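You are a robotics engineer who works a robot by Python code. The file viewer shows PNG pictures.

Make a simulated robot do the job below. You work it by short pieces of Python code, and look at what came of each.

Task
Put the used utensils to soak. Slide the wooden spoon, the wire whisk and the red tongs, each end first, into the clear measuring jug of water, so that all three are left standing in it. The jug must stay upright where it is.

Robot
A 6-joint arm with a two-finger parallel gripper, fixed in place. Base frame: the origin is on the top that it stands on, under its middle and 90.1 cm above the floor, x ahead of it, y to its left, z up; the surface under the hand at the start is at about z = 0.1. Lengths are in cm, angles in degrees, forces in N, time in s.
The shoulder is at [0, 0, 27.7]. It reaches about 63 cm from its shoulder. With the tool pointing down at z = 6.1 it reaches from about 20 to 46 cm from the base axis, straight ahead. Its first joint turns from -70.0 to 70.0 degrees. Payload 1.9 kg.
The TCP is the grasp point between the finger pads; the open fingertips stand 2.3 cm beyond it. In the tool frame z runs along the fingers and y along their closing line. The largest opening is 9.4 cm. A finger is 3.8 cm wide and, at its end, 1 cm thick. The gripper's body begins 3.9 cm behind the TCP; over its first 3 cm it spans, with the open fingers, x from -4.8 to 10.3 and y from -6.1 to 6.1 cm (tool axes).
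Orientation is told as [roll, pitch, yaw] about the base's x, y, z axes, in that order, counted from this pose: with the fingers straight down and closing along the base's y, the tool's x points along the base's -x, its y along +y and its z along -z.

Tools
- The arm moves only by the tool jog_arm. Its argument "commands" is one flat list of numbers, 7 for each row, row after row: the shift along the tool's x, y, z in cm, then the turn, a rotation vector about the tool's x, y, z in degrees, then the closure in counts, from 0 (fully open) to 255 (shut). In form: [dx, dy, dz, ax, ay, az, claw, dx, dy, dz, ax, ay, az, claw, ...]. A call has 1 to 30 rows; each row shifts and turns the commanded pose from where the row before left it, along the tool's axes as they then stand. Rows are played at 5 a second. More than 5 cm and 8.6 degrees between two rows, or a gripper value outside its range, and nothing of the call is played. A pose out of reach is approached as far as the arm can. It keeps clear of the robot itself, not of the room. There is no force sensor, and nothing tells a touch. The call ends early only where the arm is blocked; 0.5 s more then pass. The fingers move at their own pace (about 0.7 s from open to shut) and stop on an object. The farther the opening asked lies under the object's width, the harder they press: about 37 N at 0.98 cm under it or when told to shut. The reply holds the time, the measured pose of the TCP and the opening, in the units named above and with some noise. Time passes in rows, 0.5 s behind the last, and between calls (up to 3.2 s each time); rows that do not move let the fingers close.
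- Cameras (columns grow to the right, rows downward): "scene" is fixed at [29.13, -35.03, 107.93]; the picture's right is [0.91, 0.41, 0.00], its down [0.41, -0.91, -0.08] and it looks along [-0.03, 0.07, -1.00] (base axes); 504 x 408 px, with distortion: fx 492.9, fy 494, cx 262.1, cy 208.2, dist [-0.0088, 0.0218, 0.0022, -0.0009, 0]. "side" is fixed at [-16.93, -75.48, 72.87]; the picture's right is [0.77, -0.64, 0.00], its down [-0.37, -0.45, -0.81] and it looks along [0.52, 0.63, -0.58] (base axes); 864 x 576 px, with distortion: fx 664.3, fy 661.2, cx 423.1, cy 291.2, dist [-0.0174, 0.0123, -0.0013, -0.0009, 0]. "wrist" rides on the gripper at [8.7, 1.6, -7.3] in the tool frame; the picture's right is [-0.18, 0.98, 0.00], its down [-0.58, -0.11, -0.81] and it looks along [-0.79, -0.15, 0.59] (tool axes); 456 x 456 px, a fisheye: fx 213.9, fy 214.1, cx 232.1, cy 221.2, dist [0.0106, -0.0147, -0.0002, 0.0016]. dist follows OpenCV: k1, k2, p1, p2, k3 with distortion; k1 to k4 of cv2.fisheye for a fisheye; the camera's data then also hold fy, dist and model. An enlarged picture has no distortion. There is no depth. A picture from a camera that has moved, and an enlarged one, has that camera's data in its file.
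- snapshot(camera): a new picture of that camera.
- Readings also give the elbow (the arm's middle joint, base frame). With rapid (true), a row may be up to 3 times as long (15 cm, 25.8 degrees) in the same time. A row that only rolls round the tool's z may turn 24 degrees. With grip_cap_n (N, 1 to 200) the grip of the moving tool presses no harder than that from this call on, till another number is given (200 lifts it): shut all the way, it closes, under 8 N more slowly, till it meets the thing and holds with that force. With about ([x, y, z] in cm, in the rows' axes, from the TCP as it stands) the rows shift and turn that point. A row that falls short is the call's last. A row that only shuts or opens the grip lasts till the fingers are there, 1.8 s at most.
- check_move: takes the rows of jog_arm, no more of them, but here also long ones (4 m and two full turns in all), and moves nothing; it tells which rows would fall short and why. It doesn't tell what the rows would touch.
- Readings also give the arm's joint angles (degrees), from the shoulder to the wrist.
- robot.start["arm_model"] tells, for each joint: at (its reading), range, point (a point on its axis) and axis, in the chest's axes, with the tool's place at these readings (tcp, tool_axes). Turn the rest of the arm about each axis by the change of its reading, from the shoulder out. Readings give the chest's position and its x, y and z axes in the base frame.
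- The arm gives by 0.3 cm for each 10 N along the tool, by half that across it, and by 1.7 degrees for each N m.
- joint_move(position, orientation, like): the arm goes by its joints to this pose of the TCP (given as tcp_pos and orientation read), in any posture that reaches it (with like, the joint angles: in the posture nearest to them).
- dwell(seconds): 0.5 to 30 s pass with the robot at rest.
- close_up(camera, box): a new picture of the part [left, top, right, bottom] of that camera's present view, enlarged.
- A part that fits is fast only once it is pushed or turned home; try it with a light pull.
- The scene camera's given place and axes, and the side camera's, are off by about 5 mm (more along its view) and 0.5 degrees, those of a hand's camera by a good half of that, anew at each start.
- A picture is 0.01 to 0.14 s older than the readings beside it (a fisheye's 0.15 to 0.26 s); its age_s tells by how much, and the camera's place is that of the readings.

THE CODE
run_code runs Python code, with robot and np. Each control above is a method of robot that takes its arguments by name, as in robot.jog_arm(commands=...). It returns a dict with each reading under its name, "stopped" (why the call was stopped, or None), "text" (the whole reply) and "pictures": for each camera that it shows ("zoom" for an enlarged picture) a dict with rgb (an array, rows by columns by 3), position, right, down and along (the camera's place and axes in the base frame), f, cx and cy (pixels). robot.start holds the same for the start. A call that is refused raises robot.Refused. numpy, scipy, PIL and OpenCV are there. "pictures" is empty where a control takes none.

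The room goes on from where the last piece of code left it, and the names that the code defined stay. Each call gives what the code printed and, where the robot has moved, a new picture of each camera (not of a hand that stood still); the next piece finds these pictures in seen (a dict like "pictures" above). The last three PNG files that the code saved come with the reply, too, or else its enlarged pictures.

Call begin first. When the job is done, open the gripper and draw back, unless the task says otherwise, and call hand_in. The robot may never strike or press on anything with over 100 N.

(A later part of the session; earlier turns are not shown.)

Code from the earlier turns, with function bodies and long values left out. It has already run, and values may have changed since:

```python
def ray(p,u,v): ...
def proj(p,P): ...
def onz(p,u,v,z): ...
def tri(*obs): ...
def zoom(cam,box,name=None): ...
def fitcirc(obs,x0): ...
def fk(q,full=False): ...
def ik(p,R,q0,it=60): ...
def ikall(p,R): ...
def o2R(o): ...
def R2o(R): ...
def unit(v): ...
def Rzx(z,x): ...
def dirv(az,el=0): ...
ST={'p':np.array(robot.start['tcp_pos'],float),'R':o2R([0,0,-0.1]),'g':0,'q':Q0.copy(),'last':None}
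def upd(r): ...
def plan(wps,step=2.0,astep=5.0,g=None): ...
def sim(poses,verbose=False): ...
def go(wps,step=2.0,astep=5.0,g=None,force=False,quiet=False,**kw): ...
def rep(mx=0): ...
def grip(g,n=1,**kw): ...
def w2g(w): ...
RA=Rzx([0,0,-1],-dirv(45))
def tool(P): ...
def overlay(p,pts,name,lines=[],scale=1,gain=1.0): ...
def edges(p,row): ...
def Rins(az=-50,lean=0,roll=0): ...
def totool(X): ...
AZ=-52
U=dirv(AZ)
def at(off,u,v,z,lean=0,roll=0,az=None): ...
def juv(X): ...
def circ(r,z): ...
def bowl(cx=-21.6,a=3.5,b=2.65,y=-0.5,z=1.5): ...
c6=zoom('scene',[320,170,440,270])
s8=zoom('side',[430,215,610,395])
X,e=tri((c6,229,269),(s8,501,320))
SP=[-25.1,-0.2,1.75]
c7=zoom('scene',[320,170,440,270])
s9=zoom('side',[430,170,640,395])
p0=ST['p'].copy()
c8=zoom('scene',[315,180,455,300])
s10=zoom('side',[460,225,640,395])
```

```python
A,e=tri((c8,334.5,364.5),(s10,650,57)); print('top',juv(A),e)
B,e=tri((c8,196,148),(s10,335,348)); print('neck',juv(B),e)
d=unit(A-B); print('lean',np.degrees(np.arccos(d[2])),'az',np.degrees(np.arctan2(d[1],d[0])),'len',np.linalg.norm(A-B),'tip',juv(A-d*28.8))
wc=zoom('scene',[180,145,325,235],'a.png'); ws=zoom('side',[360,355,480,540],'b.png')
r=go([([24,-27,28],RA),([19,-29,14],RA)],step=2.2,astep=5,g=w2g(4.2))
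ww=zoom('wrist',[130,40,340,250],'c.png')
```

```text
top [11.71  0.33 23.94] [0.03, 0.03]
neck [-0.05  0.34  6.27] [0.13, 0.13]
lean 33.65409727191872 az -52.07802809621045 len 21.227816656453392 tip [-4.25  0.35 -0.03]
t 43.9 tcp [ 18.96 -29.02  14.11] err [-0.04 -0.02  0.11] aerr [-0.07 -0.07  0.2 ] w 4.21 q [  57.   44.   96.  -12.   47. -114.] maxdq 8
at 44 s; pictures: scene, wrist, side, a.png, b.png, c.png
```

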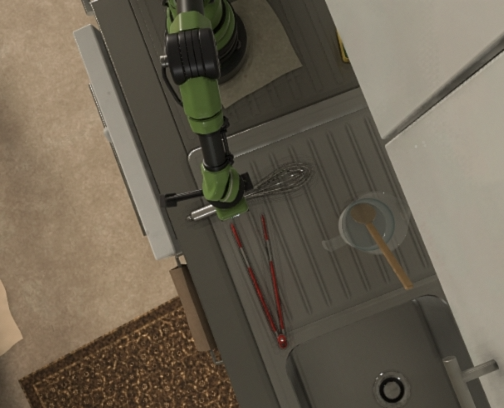

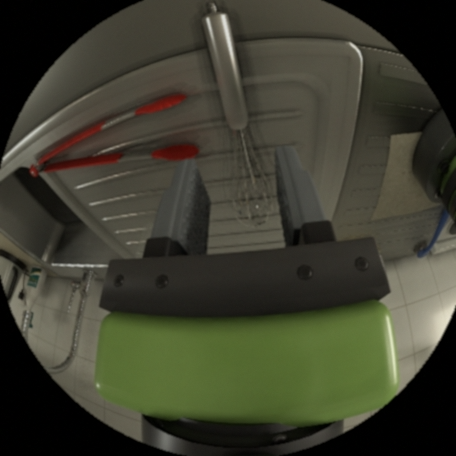

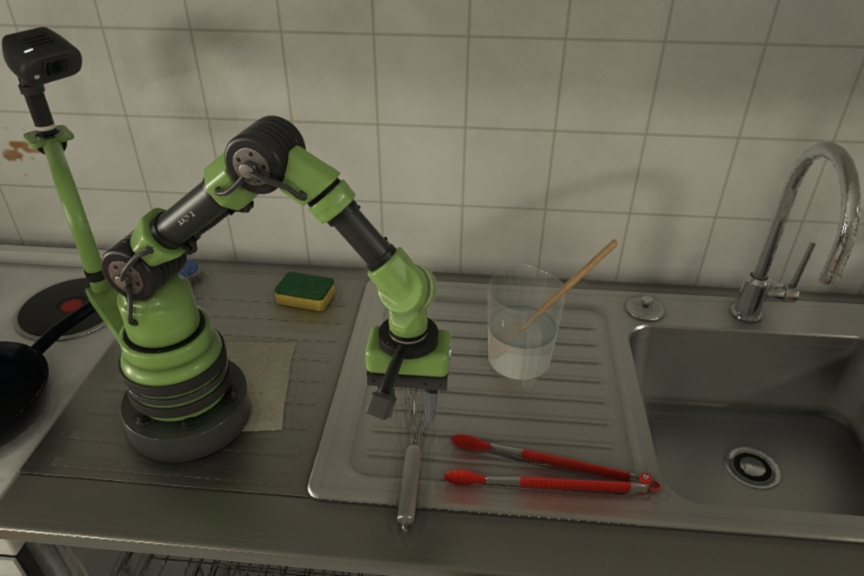

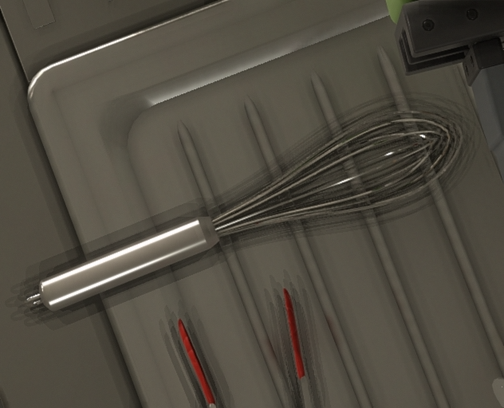

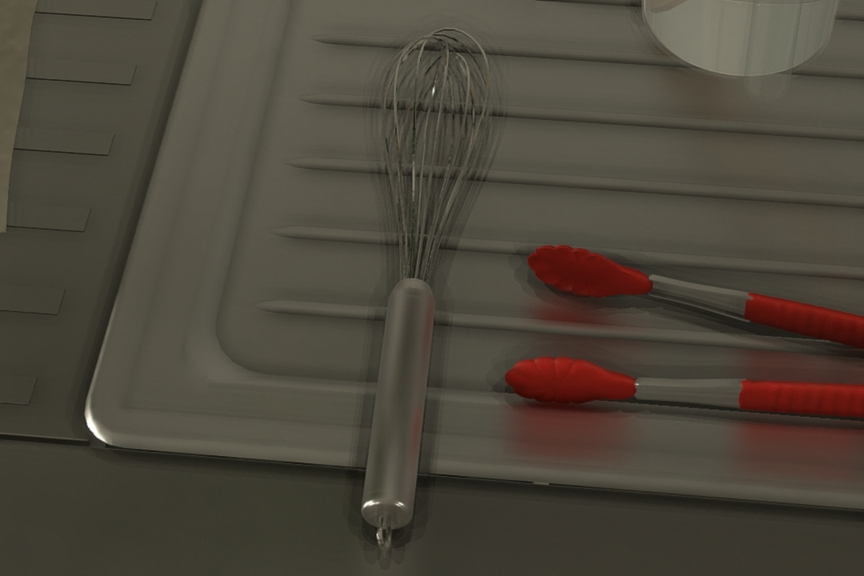

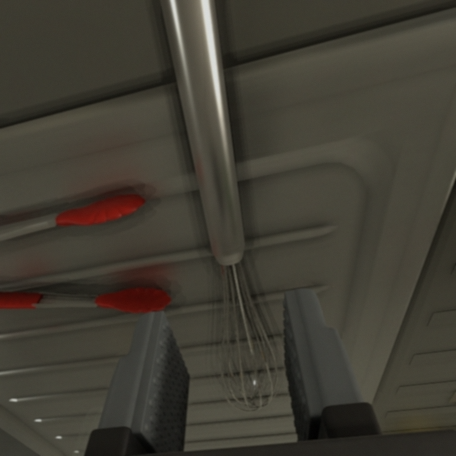

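```python
E,e=tri((wc,42,297),(ws,387,515)); print('end',E,e)
N,e=tri((wc,215,229),(ws,413,287)); print('neck',N,e)
T,e=tri((wc,449,137),(ws,445,33)); print('tip',T,e)
print('len',np.linalg.norm(T-E),np.linalg.norm(N-E),'az',np.degrees(np.arctan2(*(T-E)[[1,0]])))
for (u,v,z) in [(190,20,1.3),(229,255,1.8),(251,385,2.7)]:
    X=onz(ww,u,v,z)+0.33*dirv(-45); print(X,X[0]-X[1])
RW=Rzx([0,0,-1],-dirv(45.3))
r=go([([15.6,-32.6,7],RW),([15.6,-32.6,5],RW)],step=1.5)
ww2=zoom('wrist',[140,40,340,250],'a.png'); ws2=zoom('side',[360,420,480,545],'b.png')
```

```text
end [ 12.89 -35.51   1.82] [0.2, 0.2]
neck [ 20.93 -27.24   2.1 ] [0.15, 0.15]
tip [ 31.86 -16.24   3.25] [0.15, 0.15]
len 27.078380675365356 11.537456392116937 az 45.44948695681829
[ 13.4  -34.75   1.3 ] 48.14631033267455
[ 20.28 -27.75   1.8 ] 48.03072354365253
[ 29.06 -18.74   2.7 ] 47.799959448437406
t 46.0 tcp [ 15.55 -32.63   5.06] err [-0.05 -0.03  0.06] aerr [-0.07 -0.07 -0.1 ] w 4.21 q [  65.   61.   88.   -9.   36. -119.] maxdq 2
at 46 s; pictures: scene, wrist, side, a.png, b.png
```

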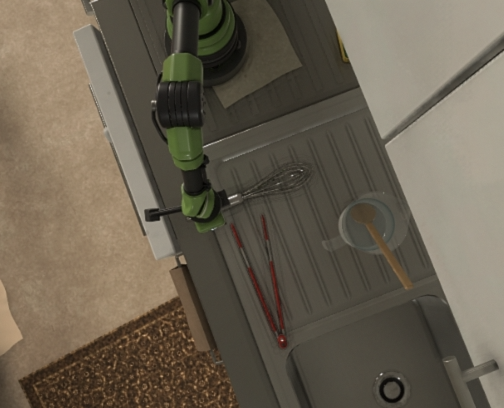

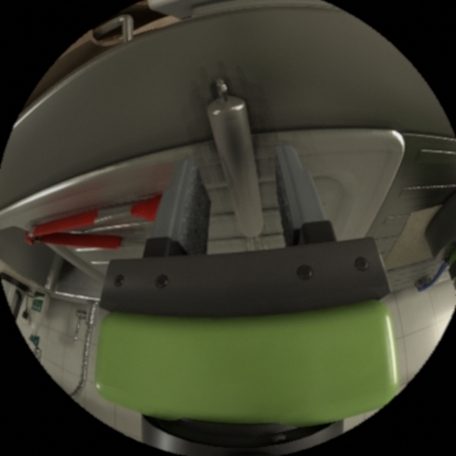

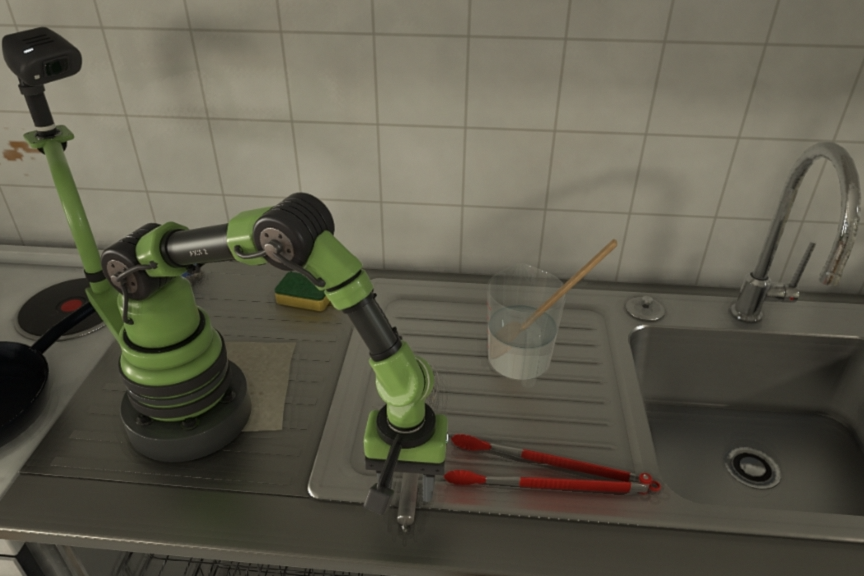

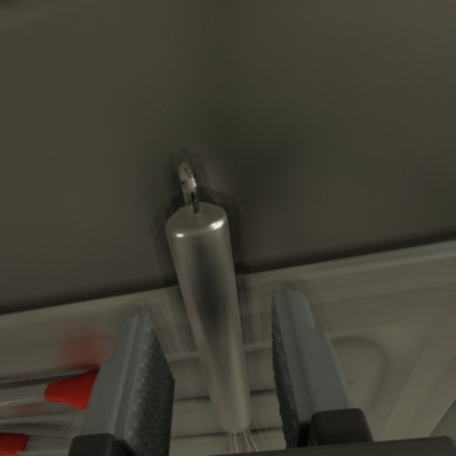

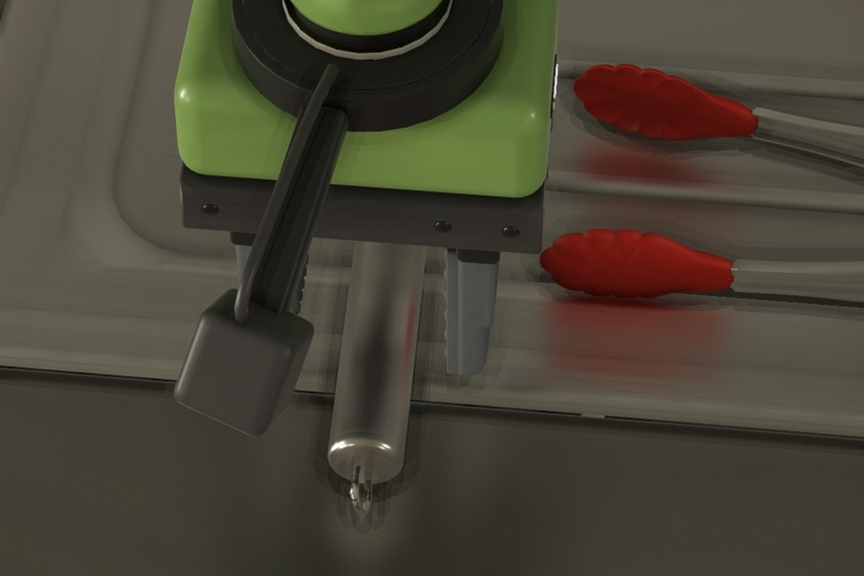

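```python
r=go([([15.65,-32.6,2.95],RW)],step=0.7)
grip(255,grip_cap_n=30); grip(255,2)
ww3=zoom('wrist',[140,40,340,250],'a.png')
r=go([([15.65,-32.6,9],RW)],step=1.0)
ww4=zoom('wrist',[140,40,340,250],'b.png')
```

```text
t 46.9 tcp [ 15.64 -32.6    3.02] err [-0.01  0.    0.07] aerr [-0.   0.  -0.2] w 4.21 q [  64.   65.   86.   -8.   33. -118.] maxdq 1
t 47.9 tcp [ 15.66 -32.59   3.  ] err [0.01 0.01 0.05] aerr [-0.  0.  0.] w 1.98 q [  64.   65.   86.   -8.   33. -118.] maxdq 0
t 48.4 tcp [ 15.66 -32.59   3.  ] err [0.01 0.01 0.05] aerr [-0.07 -0.07  0.  ] w 1.98 q [  64.   65.   86.   -8.   33. -118.] maxdq 0
t 50.3 tcp [ 15.62 -32.65   9.06] err [-0.03 -0.05  0.06] aerr [-0.14 -0.    0.  ] w 1.98 q [  64.   54.   90.  -11.   42. -120.] maxdq 2
at 50 s; pictures: scene, wrist, side, a.png, b.png
```

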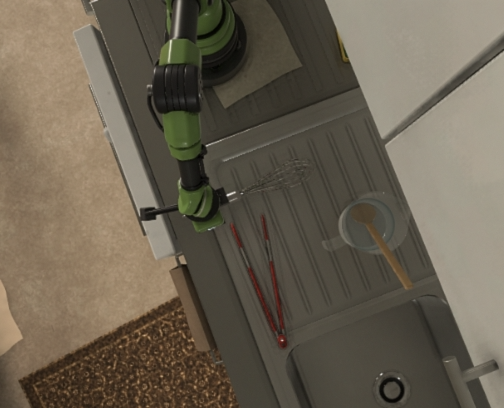

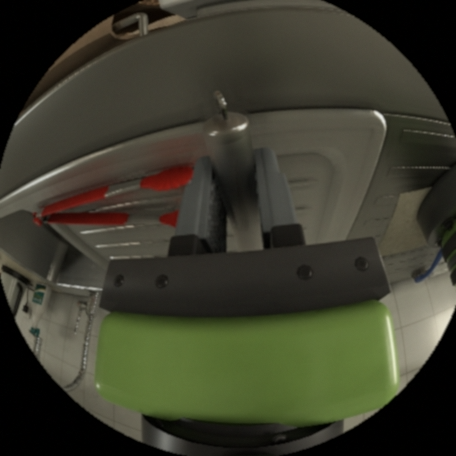

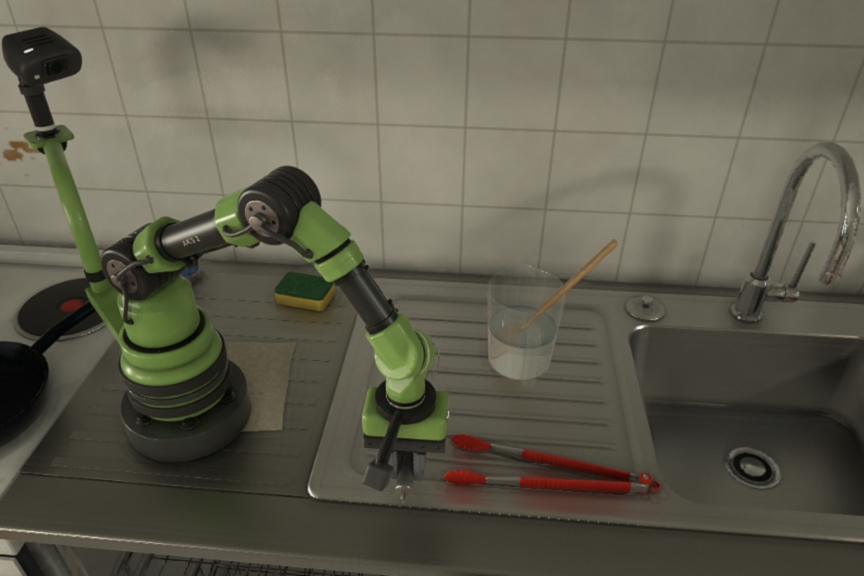

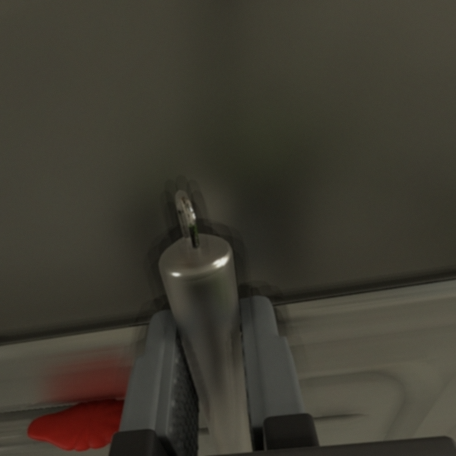

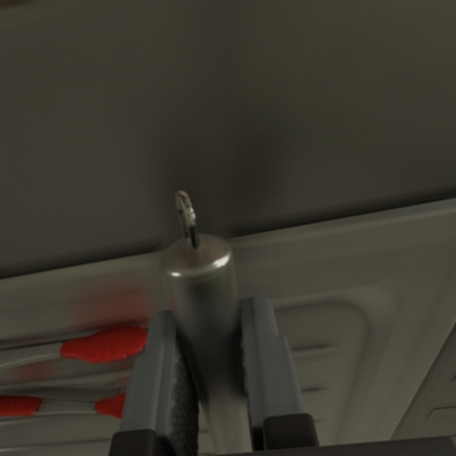

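```python
r=go([([21,-25,29],RA),([34,-21,40],Rins(-52,0))],step=1.8,astep=4)
c9=zoom('scene',[290,150,390,230],'a.png')
s11=zoom('side',[430,205,560,345],'b.png')
s12=zoom('side',[420,100,540,240],'c.png')
```

```text
t 59.8 tcp [ 33.96 -20.81  40.02] err [-0.04  0.19  0.02] aerr [-0.29 -0.08  0.4 ] w 1.97 q [  18.   14.  120. -153.   62.  -47.] maxdq 6
at 60 s; pictures: scene, wrist, side, a.png, b.png, c.png
```

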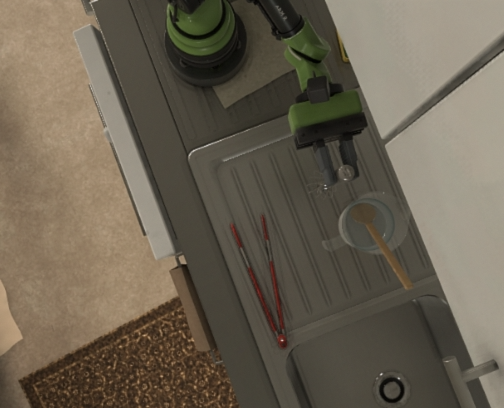

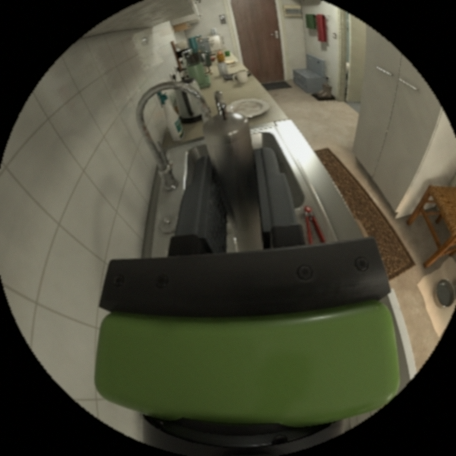

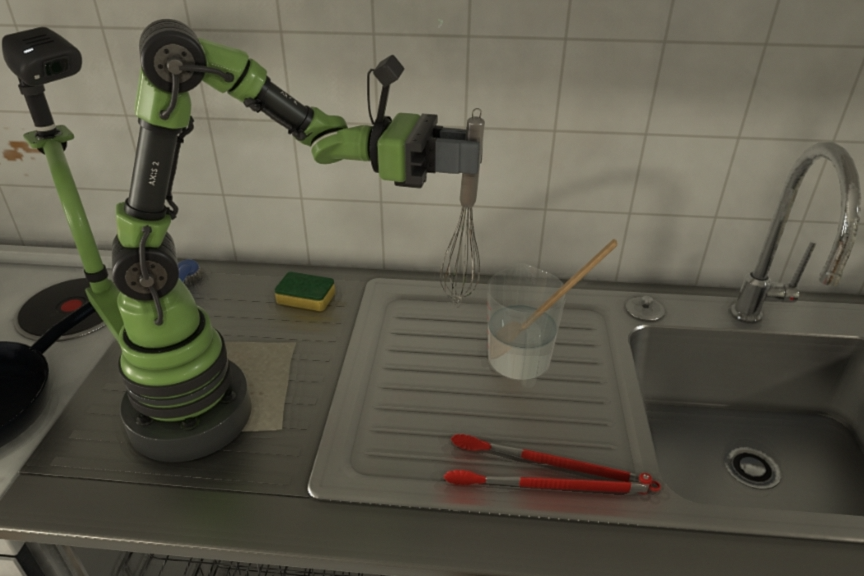

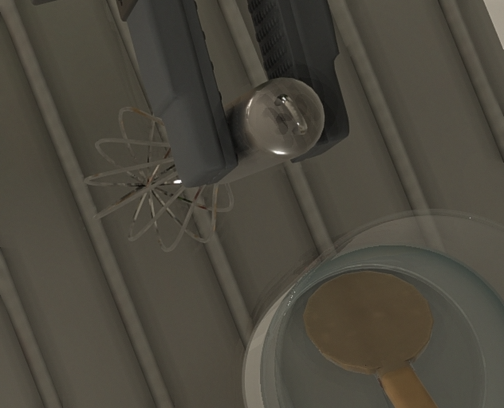

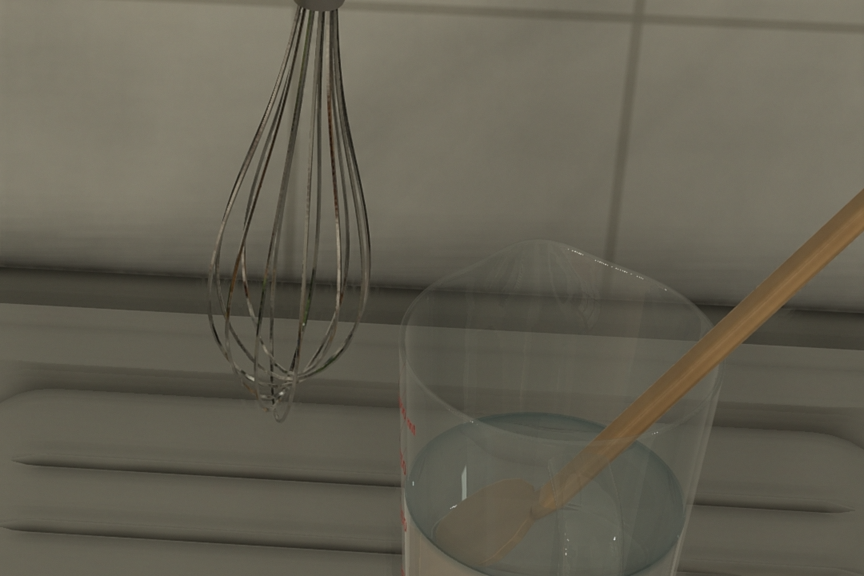

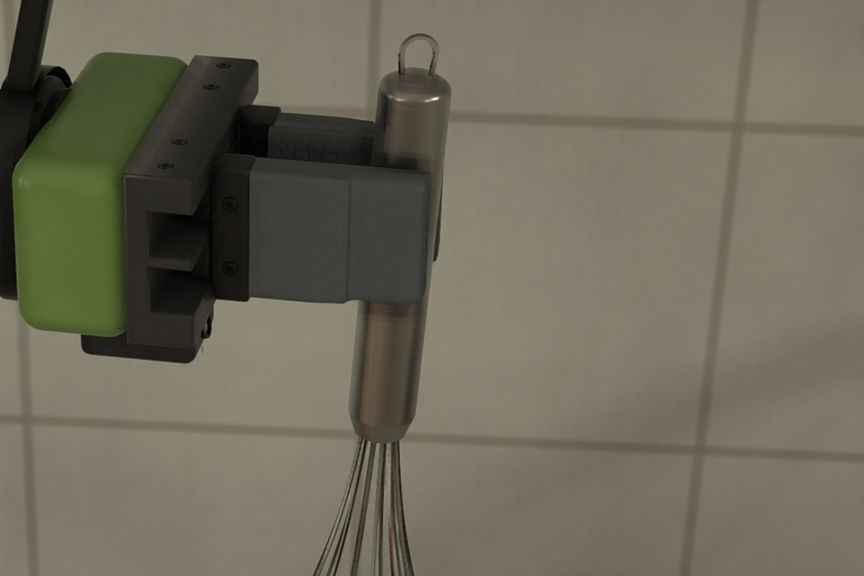

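```python
X,e=tri((c9,147,186),(s11,274,409)); print('tip',X,e,totool(X))
X,e=tri((c9,160,178),(s11,290,287)); print('widest',X,e,totool(X))
print('width',np.linalg.norm(onz(c9,85,181,X[2])-onz(c9,235,196,X[2])), 162/s11['f']*((X-s11['position'])@s11['along']))
X,e=tri((c9,286,117),(s12,416,80)); print('end',X,e,totool(X))
```

```text
tip [ 34.35 -20.49  16.44] [0.06, 0.06] [-23.58  -0.55  -0.12]
widest [ 34.38 -20.94  21.77] [0.11, 0.11] [-18.25  -0.28   0.27]
width 5.269927809738086 5.395763855129007
end [ 35.35 -21.68  43.84] [0.01, 0.01] [ 3.81 -0.54  1.56]
at 60 s; pictures: none, as the robot has not moved
```

```python
WP=[-18.3,-0.35,0.22]
def whisk_lines():
    a=unit(np.array([3.8,-0.35,1.56])-np.array(WP)); b=np.array([0,1.,0]); c=np.cross(a,b)
    t=np.linspace(0,2*np.pi,40)[:,None]
    return [tool(np.array(WP)+2.67*(np.cos(t)*b+np.sin(t)*c)), tool([np.array(WP)-5.3*a,np.array(WP)+22*a])]
def look(extra=[],gain=1.35):
    global cc,ss
    cc=zoom('scene',[315,175,445,295]); ss=zoom('side',[450,205,640,395])
    overlay(ss,[],'b.png',lines=[circ(5.93,14.16)]+extra,gain=gain)
    overlay(cc,[],'c.png',lines=[circ(5.93,14.16)]+extra,gain=gain,scale=2)
r=go([at(WP,-6,-3,22.5,-3.5),at(WP,0.6,-2.1,22.5,-3.5)],step=1.2,astep=2)
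r=go([at(WP,0.8,-2.2,14.5,-3.5,-2)],step=0.8,astep=2)
look(whisk_lines())
```

```text
t 62.6 tcp [ 44.77 -22.61  40.78] err [0.02 0.35 0.03] aerr [-0.21  0.29  0.29] w 1.97 q [  16.   35.   84. -142.   55.  -60.] maxdq 4
t 65.3 tcp [ 44.22 -23.49  32.85] err [-0.07  0.08  0.12] aerr [-0.17  0.22  0.29] w 1.97 q [  17.   44.   92. -157.   68.  -45.] maxdq 2
at 65 s; pictures: scene, wrist, side, b.png, c.png
```

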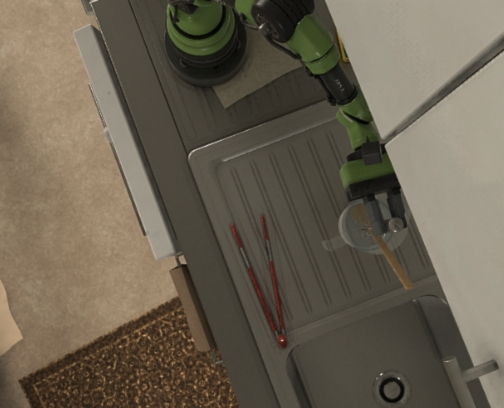

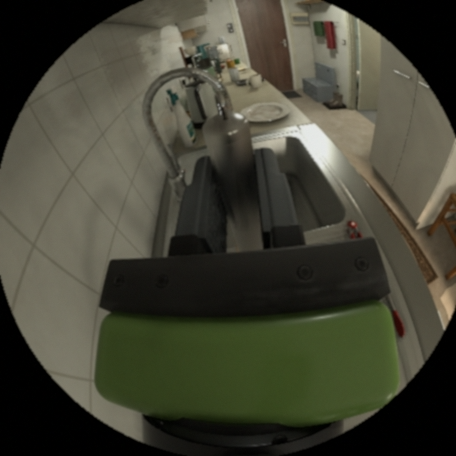

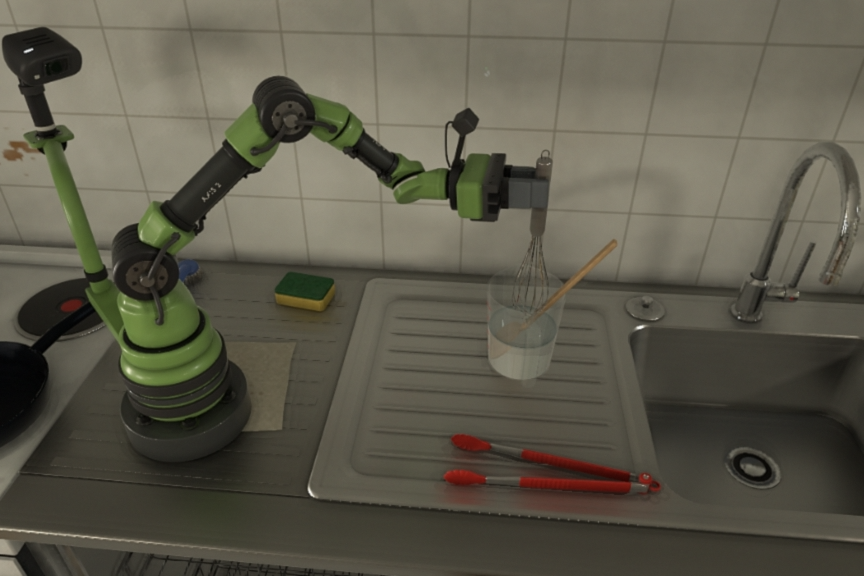

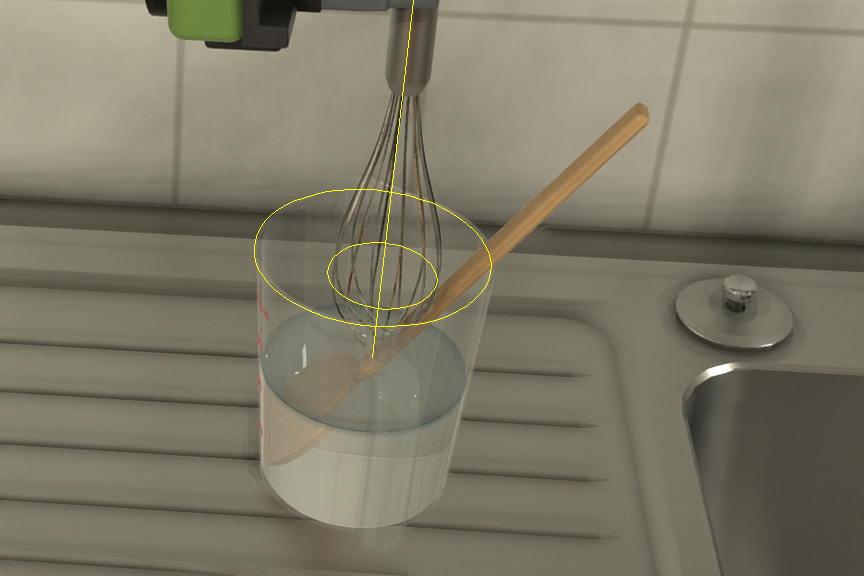

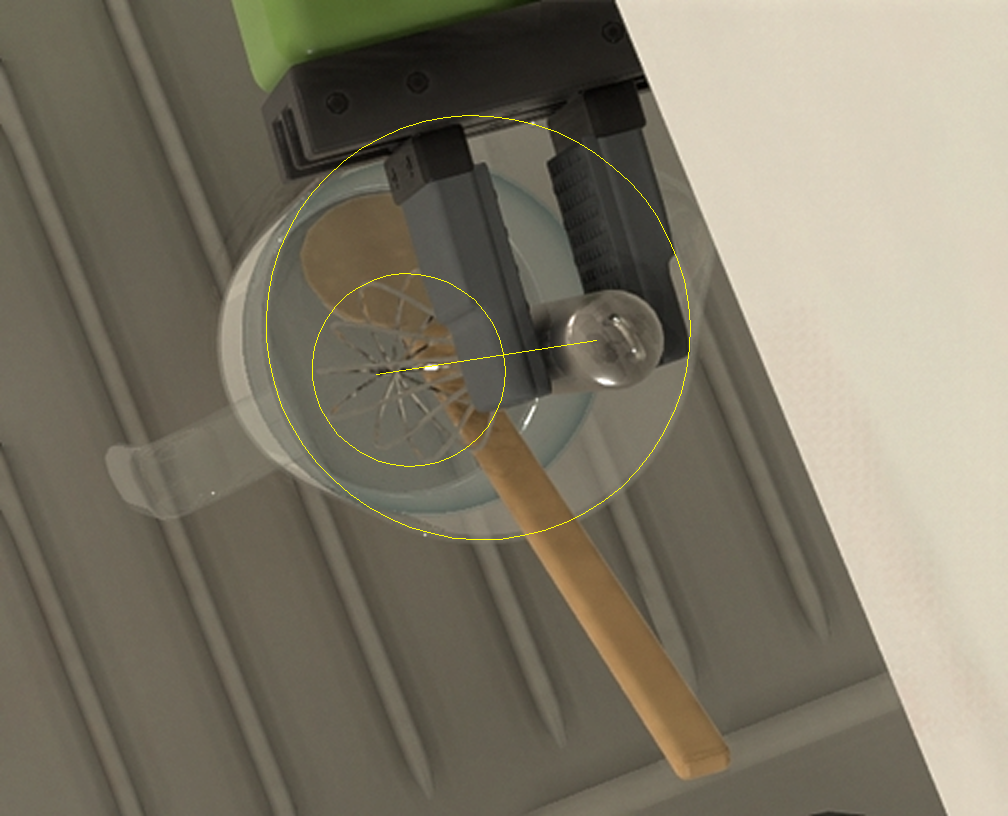

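```python
WP=[-18.3,-0.68,0.42]
for az in(-52,-60,-66):
    for args in [(1.0,-2.25,12,-3.5,-2),(1.2,-2.1,9.5,-3.5,-4),(1.4,-1.6,6.1,-3.5,-10),(1.4,-1.4,5.9,-3.5,-18),(1.4,-1.4,5.9,3,-18)]:
        p,R=at(WP,*args,az=az); q,e=ik(p,R,ST['q']); print(az,args,p,q.round(0),round(e,2))
```

```text
-52 (1.0, -2.25, 12, -3.5, -2) [ 43.99 -23.8   30.21] [  18.   47.   93. -160.   73.  -42.] 0.0
-52 (1.2, -2.1, 9.5, -3.5, -4) [ 43.73 -24.26  27.65] [  18.   51.   93. -164.   76.  -38.] 0.0
-52 (1.4, -1.6, 6.1, -3.5, -10) [ 42.76 -25.28  23.94] [  20.   57.   94. -169.   82.  -29.] 0.0
-52 (1.4, -1.4, 5.9, -3.5, -18) [ 41.   -26.68  23.04] [  24.   58.   98. -174.   86.  -19.] 0.0
-52 (1.4, -1.4, 5.9, 3, -18) [ 42.24 -28.28  23.09] [  26.   56.   93. -169.   70.  -17.] 0.0
-60 (1.0, -2.25, 12, -3.5, -2) [ 44.06 -23.53  30.21] [  14.   50.   87. -149.   76.  -52.] 0.0
-60 (1.2, -2.1, 9.5, -3.5, -4) [ 43.76 -23.92  27.65] [  15.   54.   88. -152.   79.  -47.] 0.0
-60 (1.4, -1.6, 6.1, -3.5, -10) [ 42.64 -24.72  23.94] [  17.   59.   90. -158.   84.  -37.] 0.0
-60 (1.4, -1.4, 5.9, -3.5, -18) [ 40.68 -25.83  23.04] [  19.   58.   95. -162.   88.  -25.] 0.0
-60 (1.4, -1.4, 5.9, 3, -18) [ 41.69 -27.59  23.09] [  22.   57.   91. -157.   73.  -24.] 0.0
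-66 (1.0, -2.25, 12, -3.5, -2) [ 44.14 -23.34  30.21] [  12.   53.   81. -142.   80.  -60.] 0.0
-66 (1.2, -2.1, 9.5, -3.5, -4) [ 43.81 -23.66  27.65] [  13.   56.   82. -145.   82.  -54.] 0.0
-66 (1.4, -1.6, 6.1, -3.5, -10) [ 42.6  -24.29  23.94] [  14.   60.   85. -150.   87.  -43.] 0.0
-66 (1.4, -1.4, 5.9, -3.5, -18) [ 40.52 -25.17  23.04] [  16.   60.   92. -154.   90.  -31.] 0.0
-66 (1.4, -1.4, 5.9, 3, -18) [ 41.34 -27.03  23.09] [  19.   58.   88. -148.   76.  -30.] 0.0
at 65 s; pictures: none, as the robot has not moved
```

```python
grip(255,2,grip_cap_n=12)
r=go([at(WP,0.8,-2.3,14,-3.5,-2,az=-64)],step=0.6,astep=2)
r=go([at(WP,0.9,-2.35,12,-3.5,-2,az=-64),at(WP,1.1,-2.1,10,-3.5,-3,az=-64)],step=0.4,astep=1)
look(whisk_lines())
```

```text
t 65.8 tcp [ 44.21 -23.5   32.82] err [-0.08  0.07  0.09] aerr [-0.21  0.13  0.29] w 2.01 q [  17.   44.   92. -157.   68.  -45.] maxdq 0
t 67.8 tcp [ 44.03 -23.16  32.13] err [ 0.08  0.11 -0.08] aerr [-0.17  0.29  0.09] w 2.01 q [  12.   48.   84. -142.   77.  -60.] maxdq 3
t 70.5 tcp [ 44.05 -23.39  28.23] err [0.04 0.14 0.05] aerr [-0.23  0.23  0.09] w 2.01 q [  13.   54.   84. -146.   81.  -54.] maxdq 1
at 70 s; pictures: scene, wrist, side, b.png, c.png
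```

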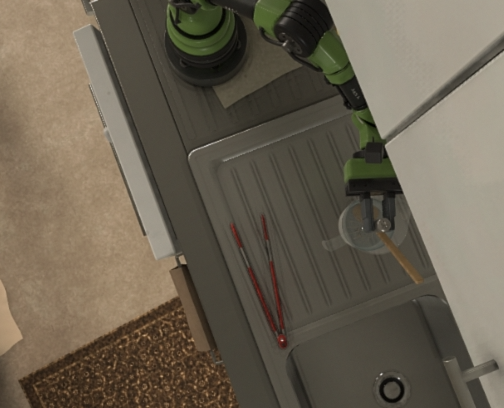

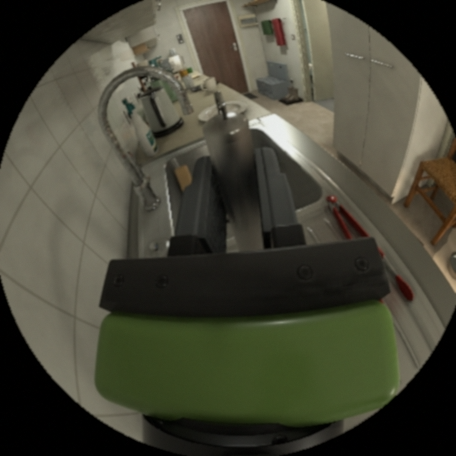

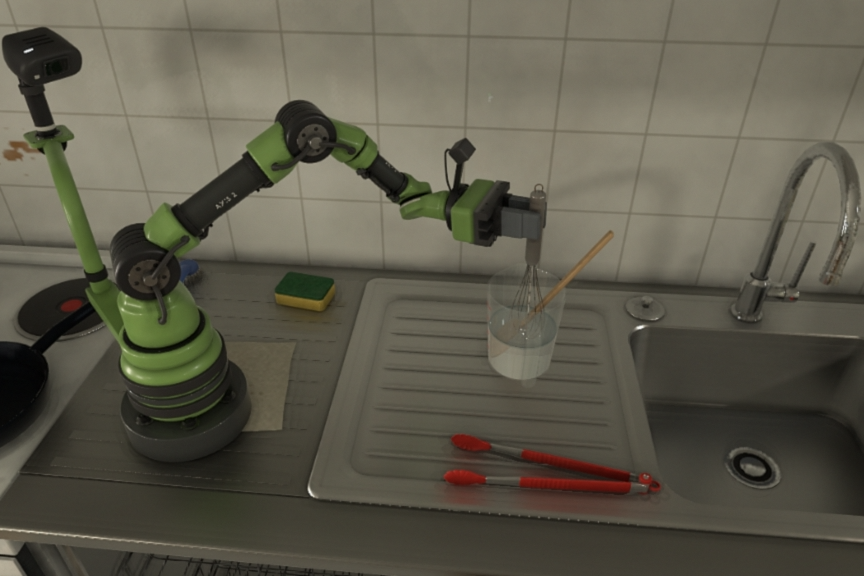

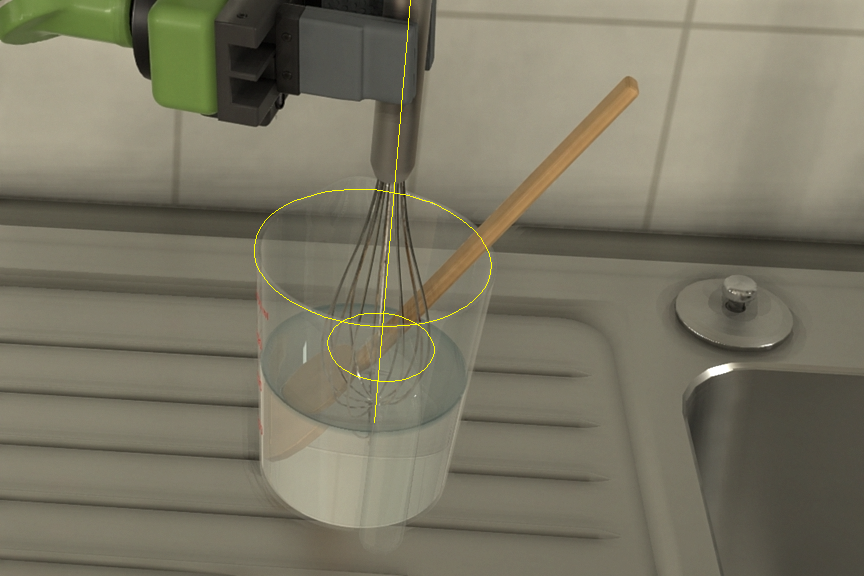

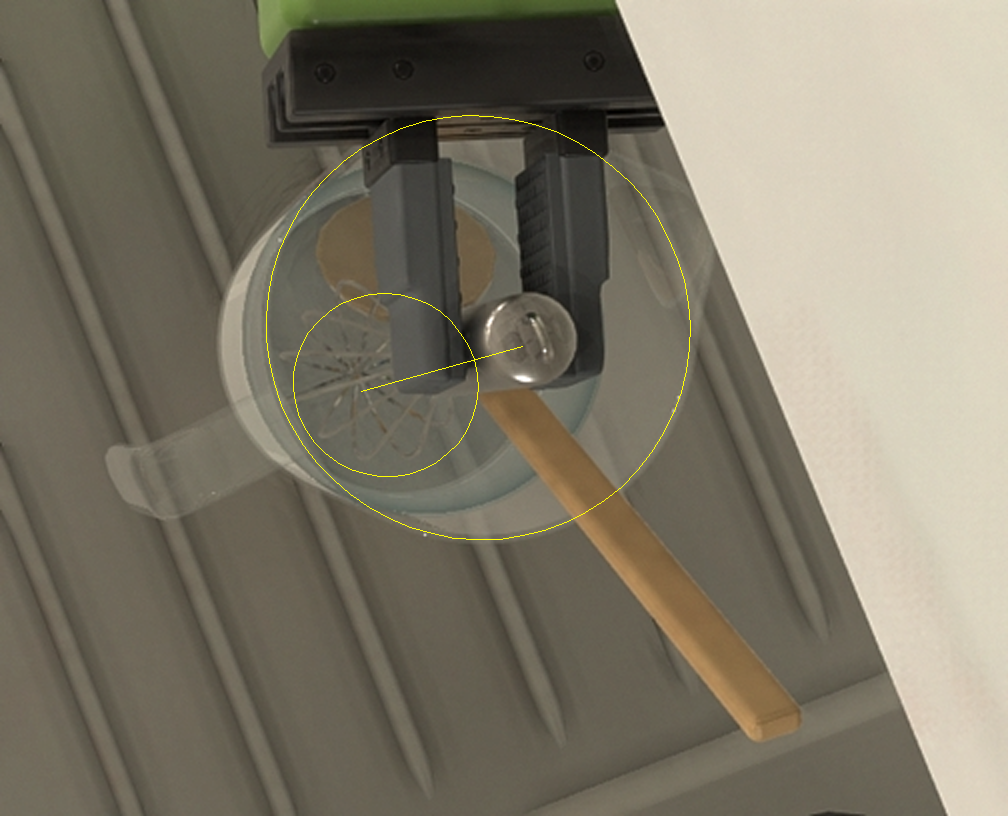

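```python
r=go([at(WP,1.4,-1.75,8.3,-3.5,-5,az=-64),at(WP,1.6,-1.4,7,-3.5,-8,az=-64)],step=0.35,astep=1)
look(whisk_lines())
```

```text
t 73.2 tcp [ 43.34 -24.07  24.98] err [-0.11  0.12  0.01] aerr [-0.49  0.13 -0.24] w 2.01 q [  14.   59.   84. -150.   85.  -46.] maxdq 1
at 73 s; pictures: scene, wrist, side, b.png, c.png
```

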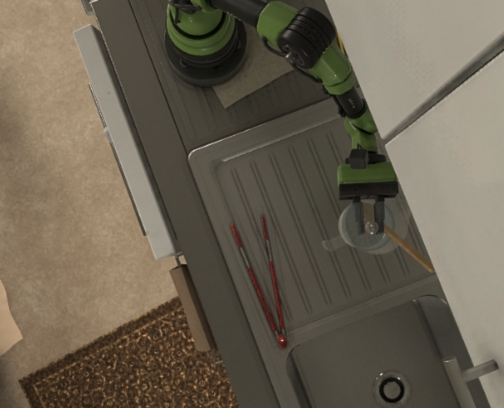

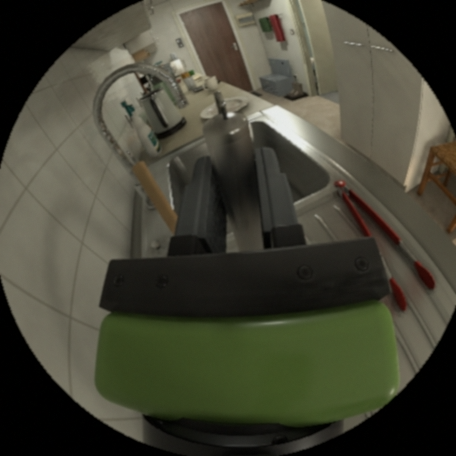

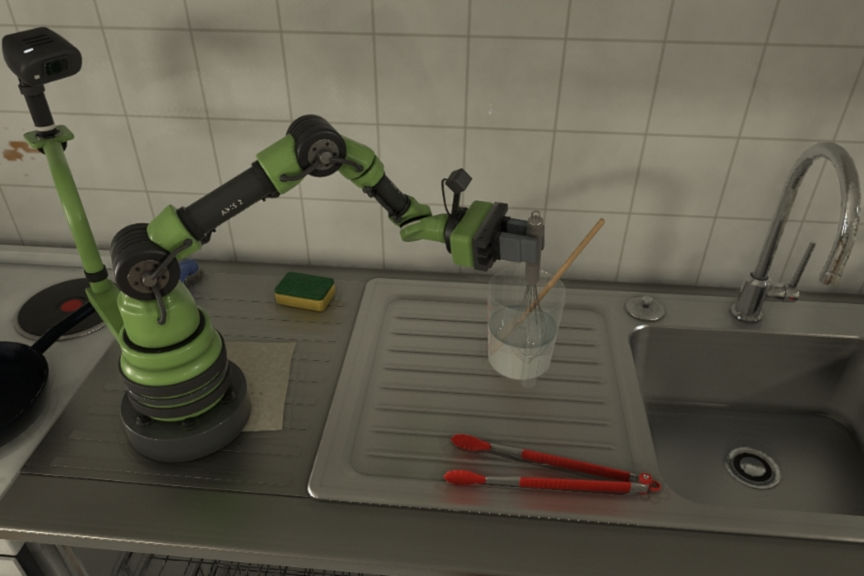

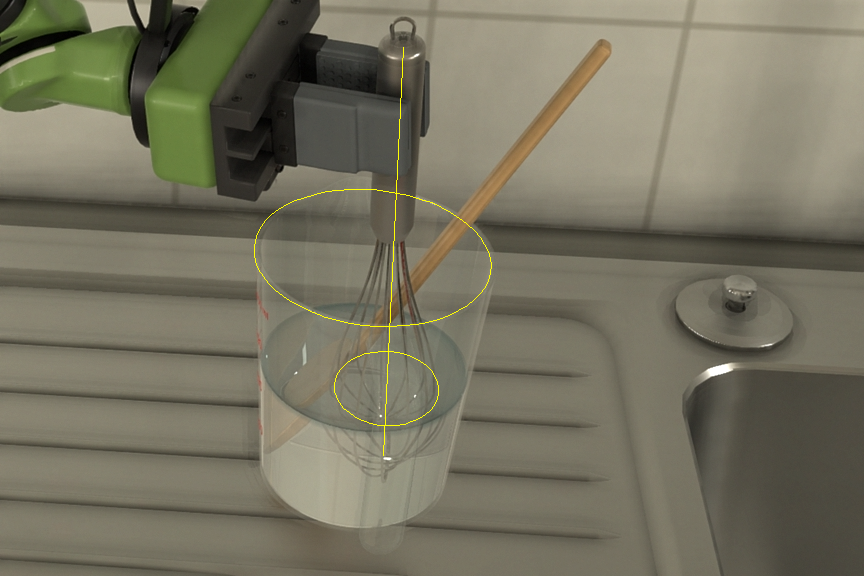

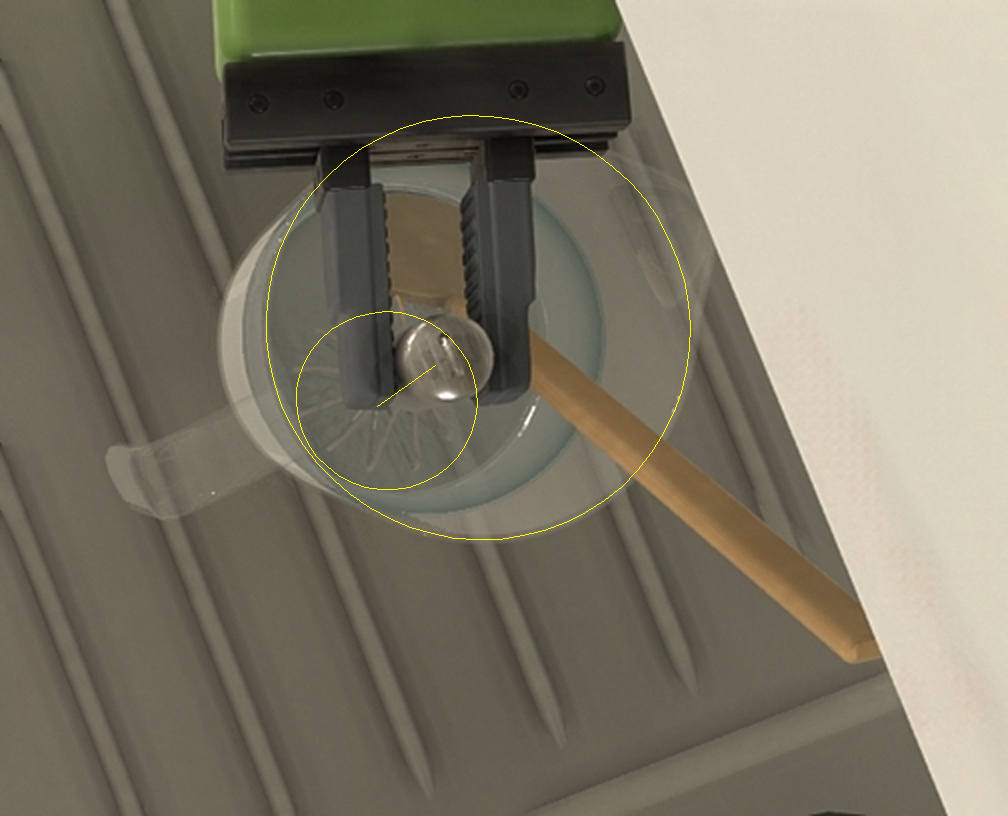

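```python
r=go([at(WP,1.65,-1.35,6.4,4,-8,az=-64),at(WP,1.65,-1.35,5.75,10,-8,az=-64)],step=0.4,astep=1)
look(whisk_lines())
```

```text
t 76.4 tcp [ 45.17 -27.77  23.55] err [-0.23  0.27 -0.02] aerr [-0.4   0.08 -0.  ] w 2.01 q [  19.   60.   73. -133.   59.  -49.] maxdq 3
at 76 s; pictures: scene, wrist, side, b.png, c.png
```

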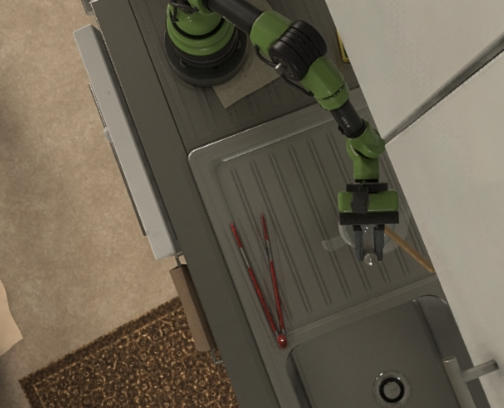

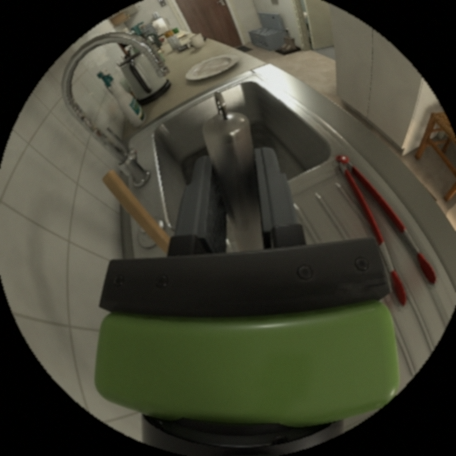

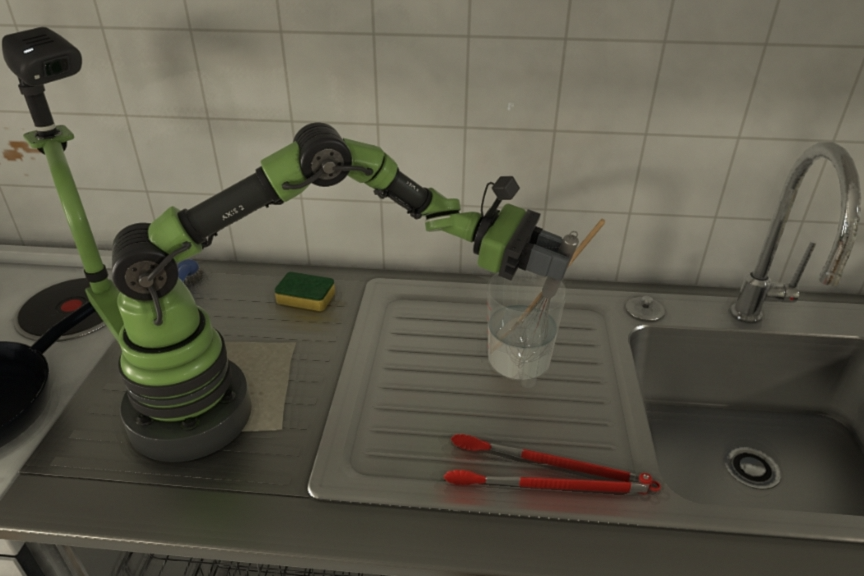

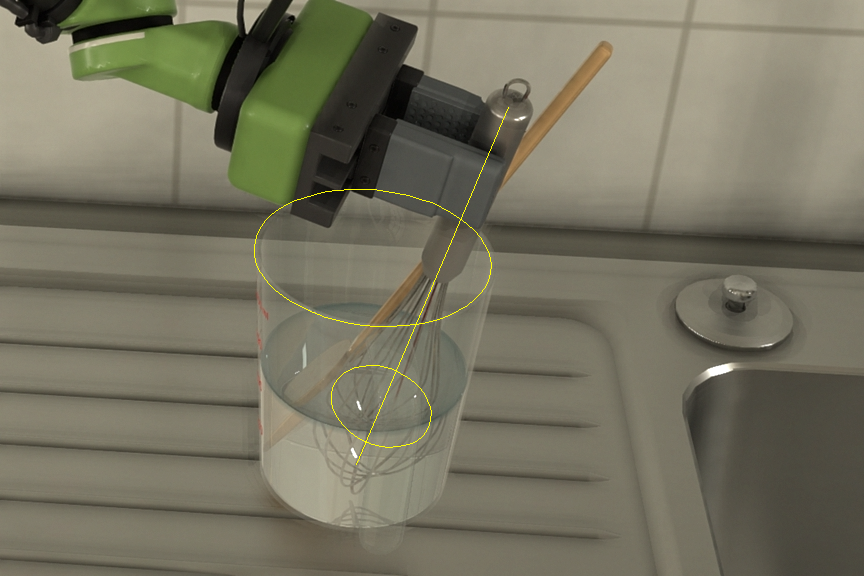

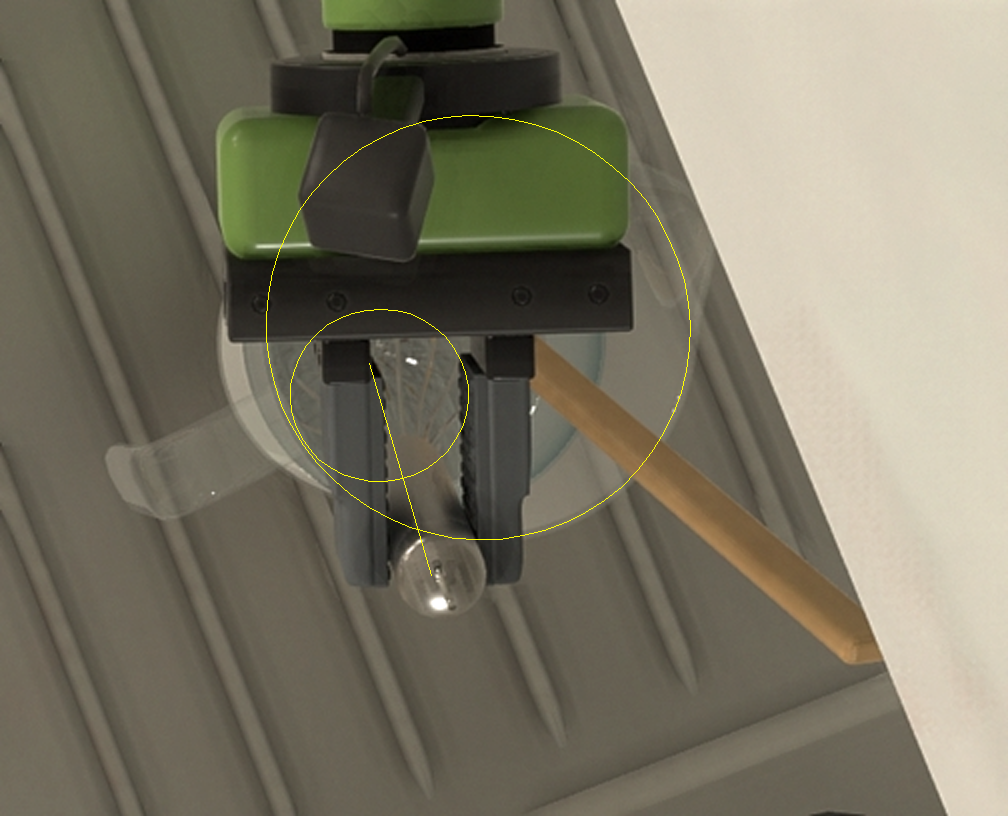

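```python
r=go([at(WP,1.7,-1.35,5.5,12,-8.5,az=-64)],step=0.2,astep=0.7)
grip(w2g(2.5),3)
r=robot.dwell(seconds=1.0)
look()
```

```text
t 77.6 tcp [ 45.37 -28.55  23.17] err [-0.2   0.15 -0.02] aerr [-0.12 -0.05  0.09] w 2.01 q [  20.   61.   70. -130.   56.  -50.] maxdq 2
t 78.9 tcp [ 45.55 -28.63  23.24] err [-0.02  0.07  0.05] aerr [-0.02 -0.07  0.09] w 2.68 q [  20.   61.   70. -130.   55.  -50.] maxdq 0
at 80 s; pictures: scene, wrist, side, b.png, c.png
```

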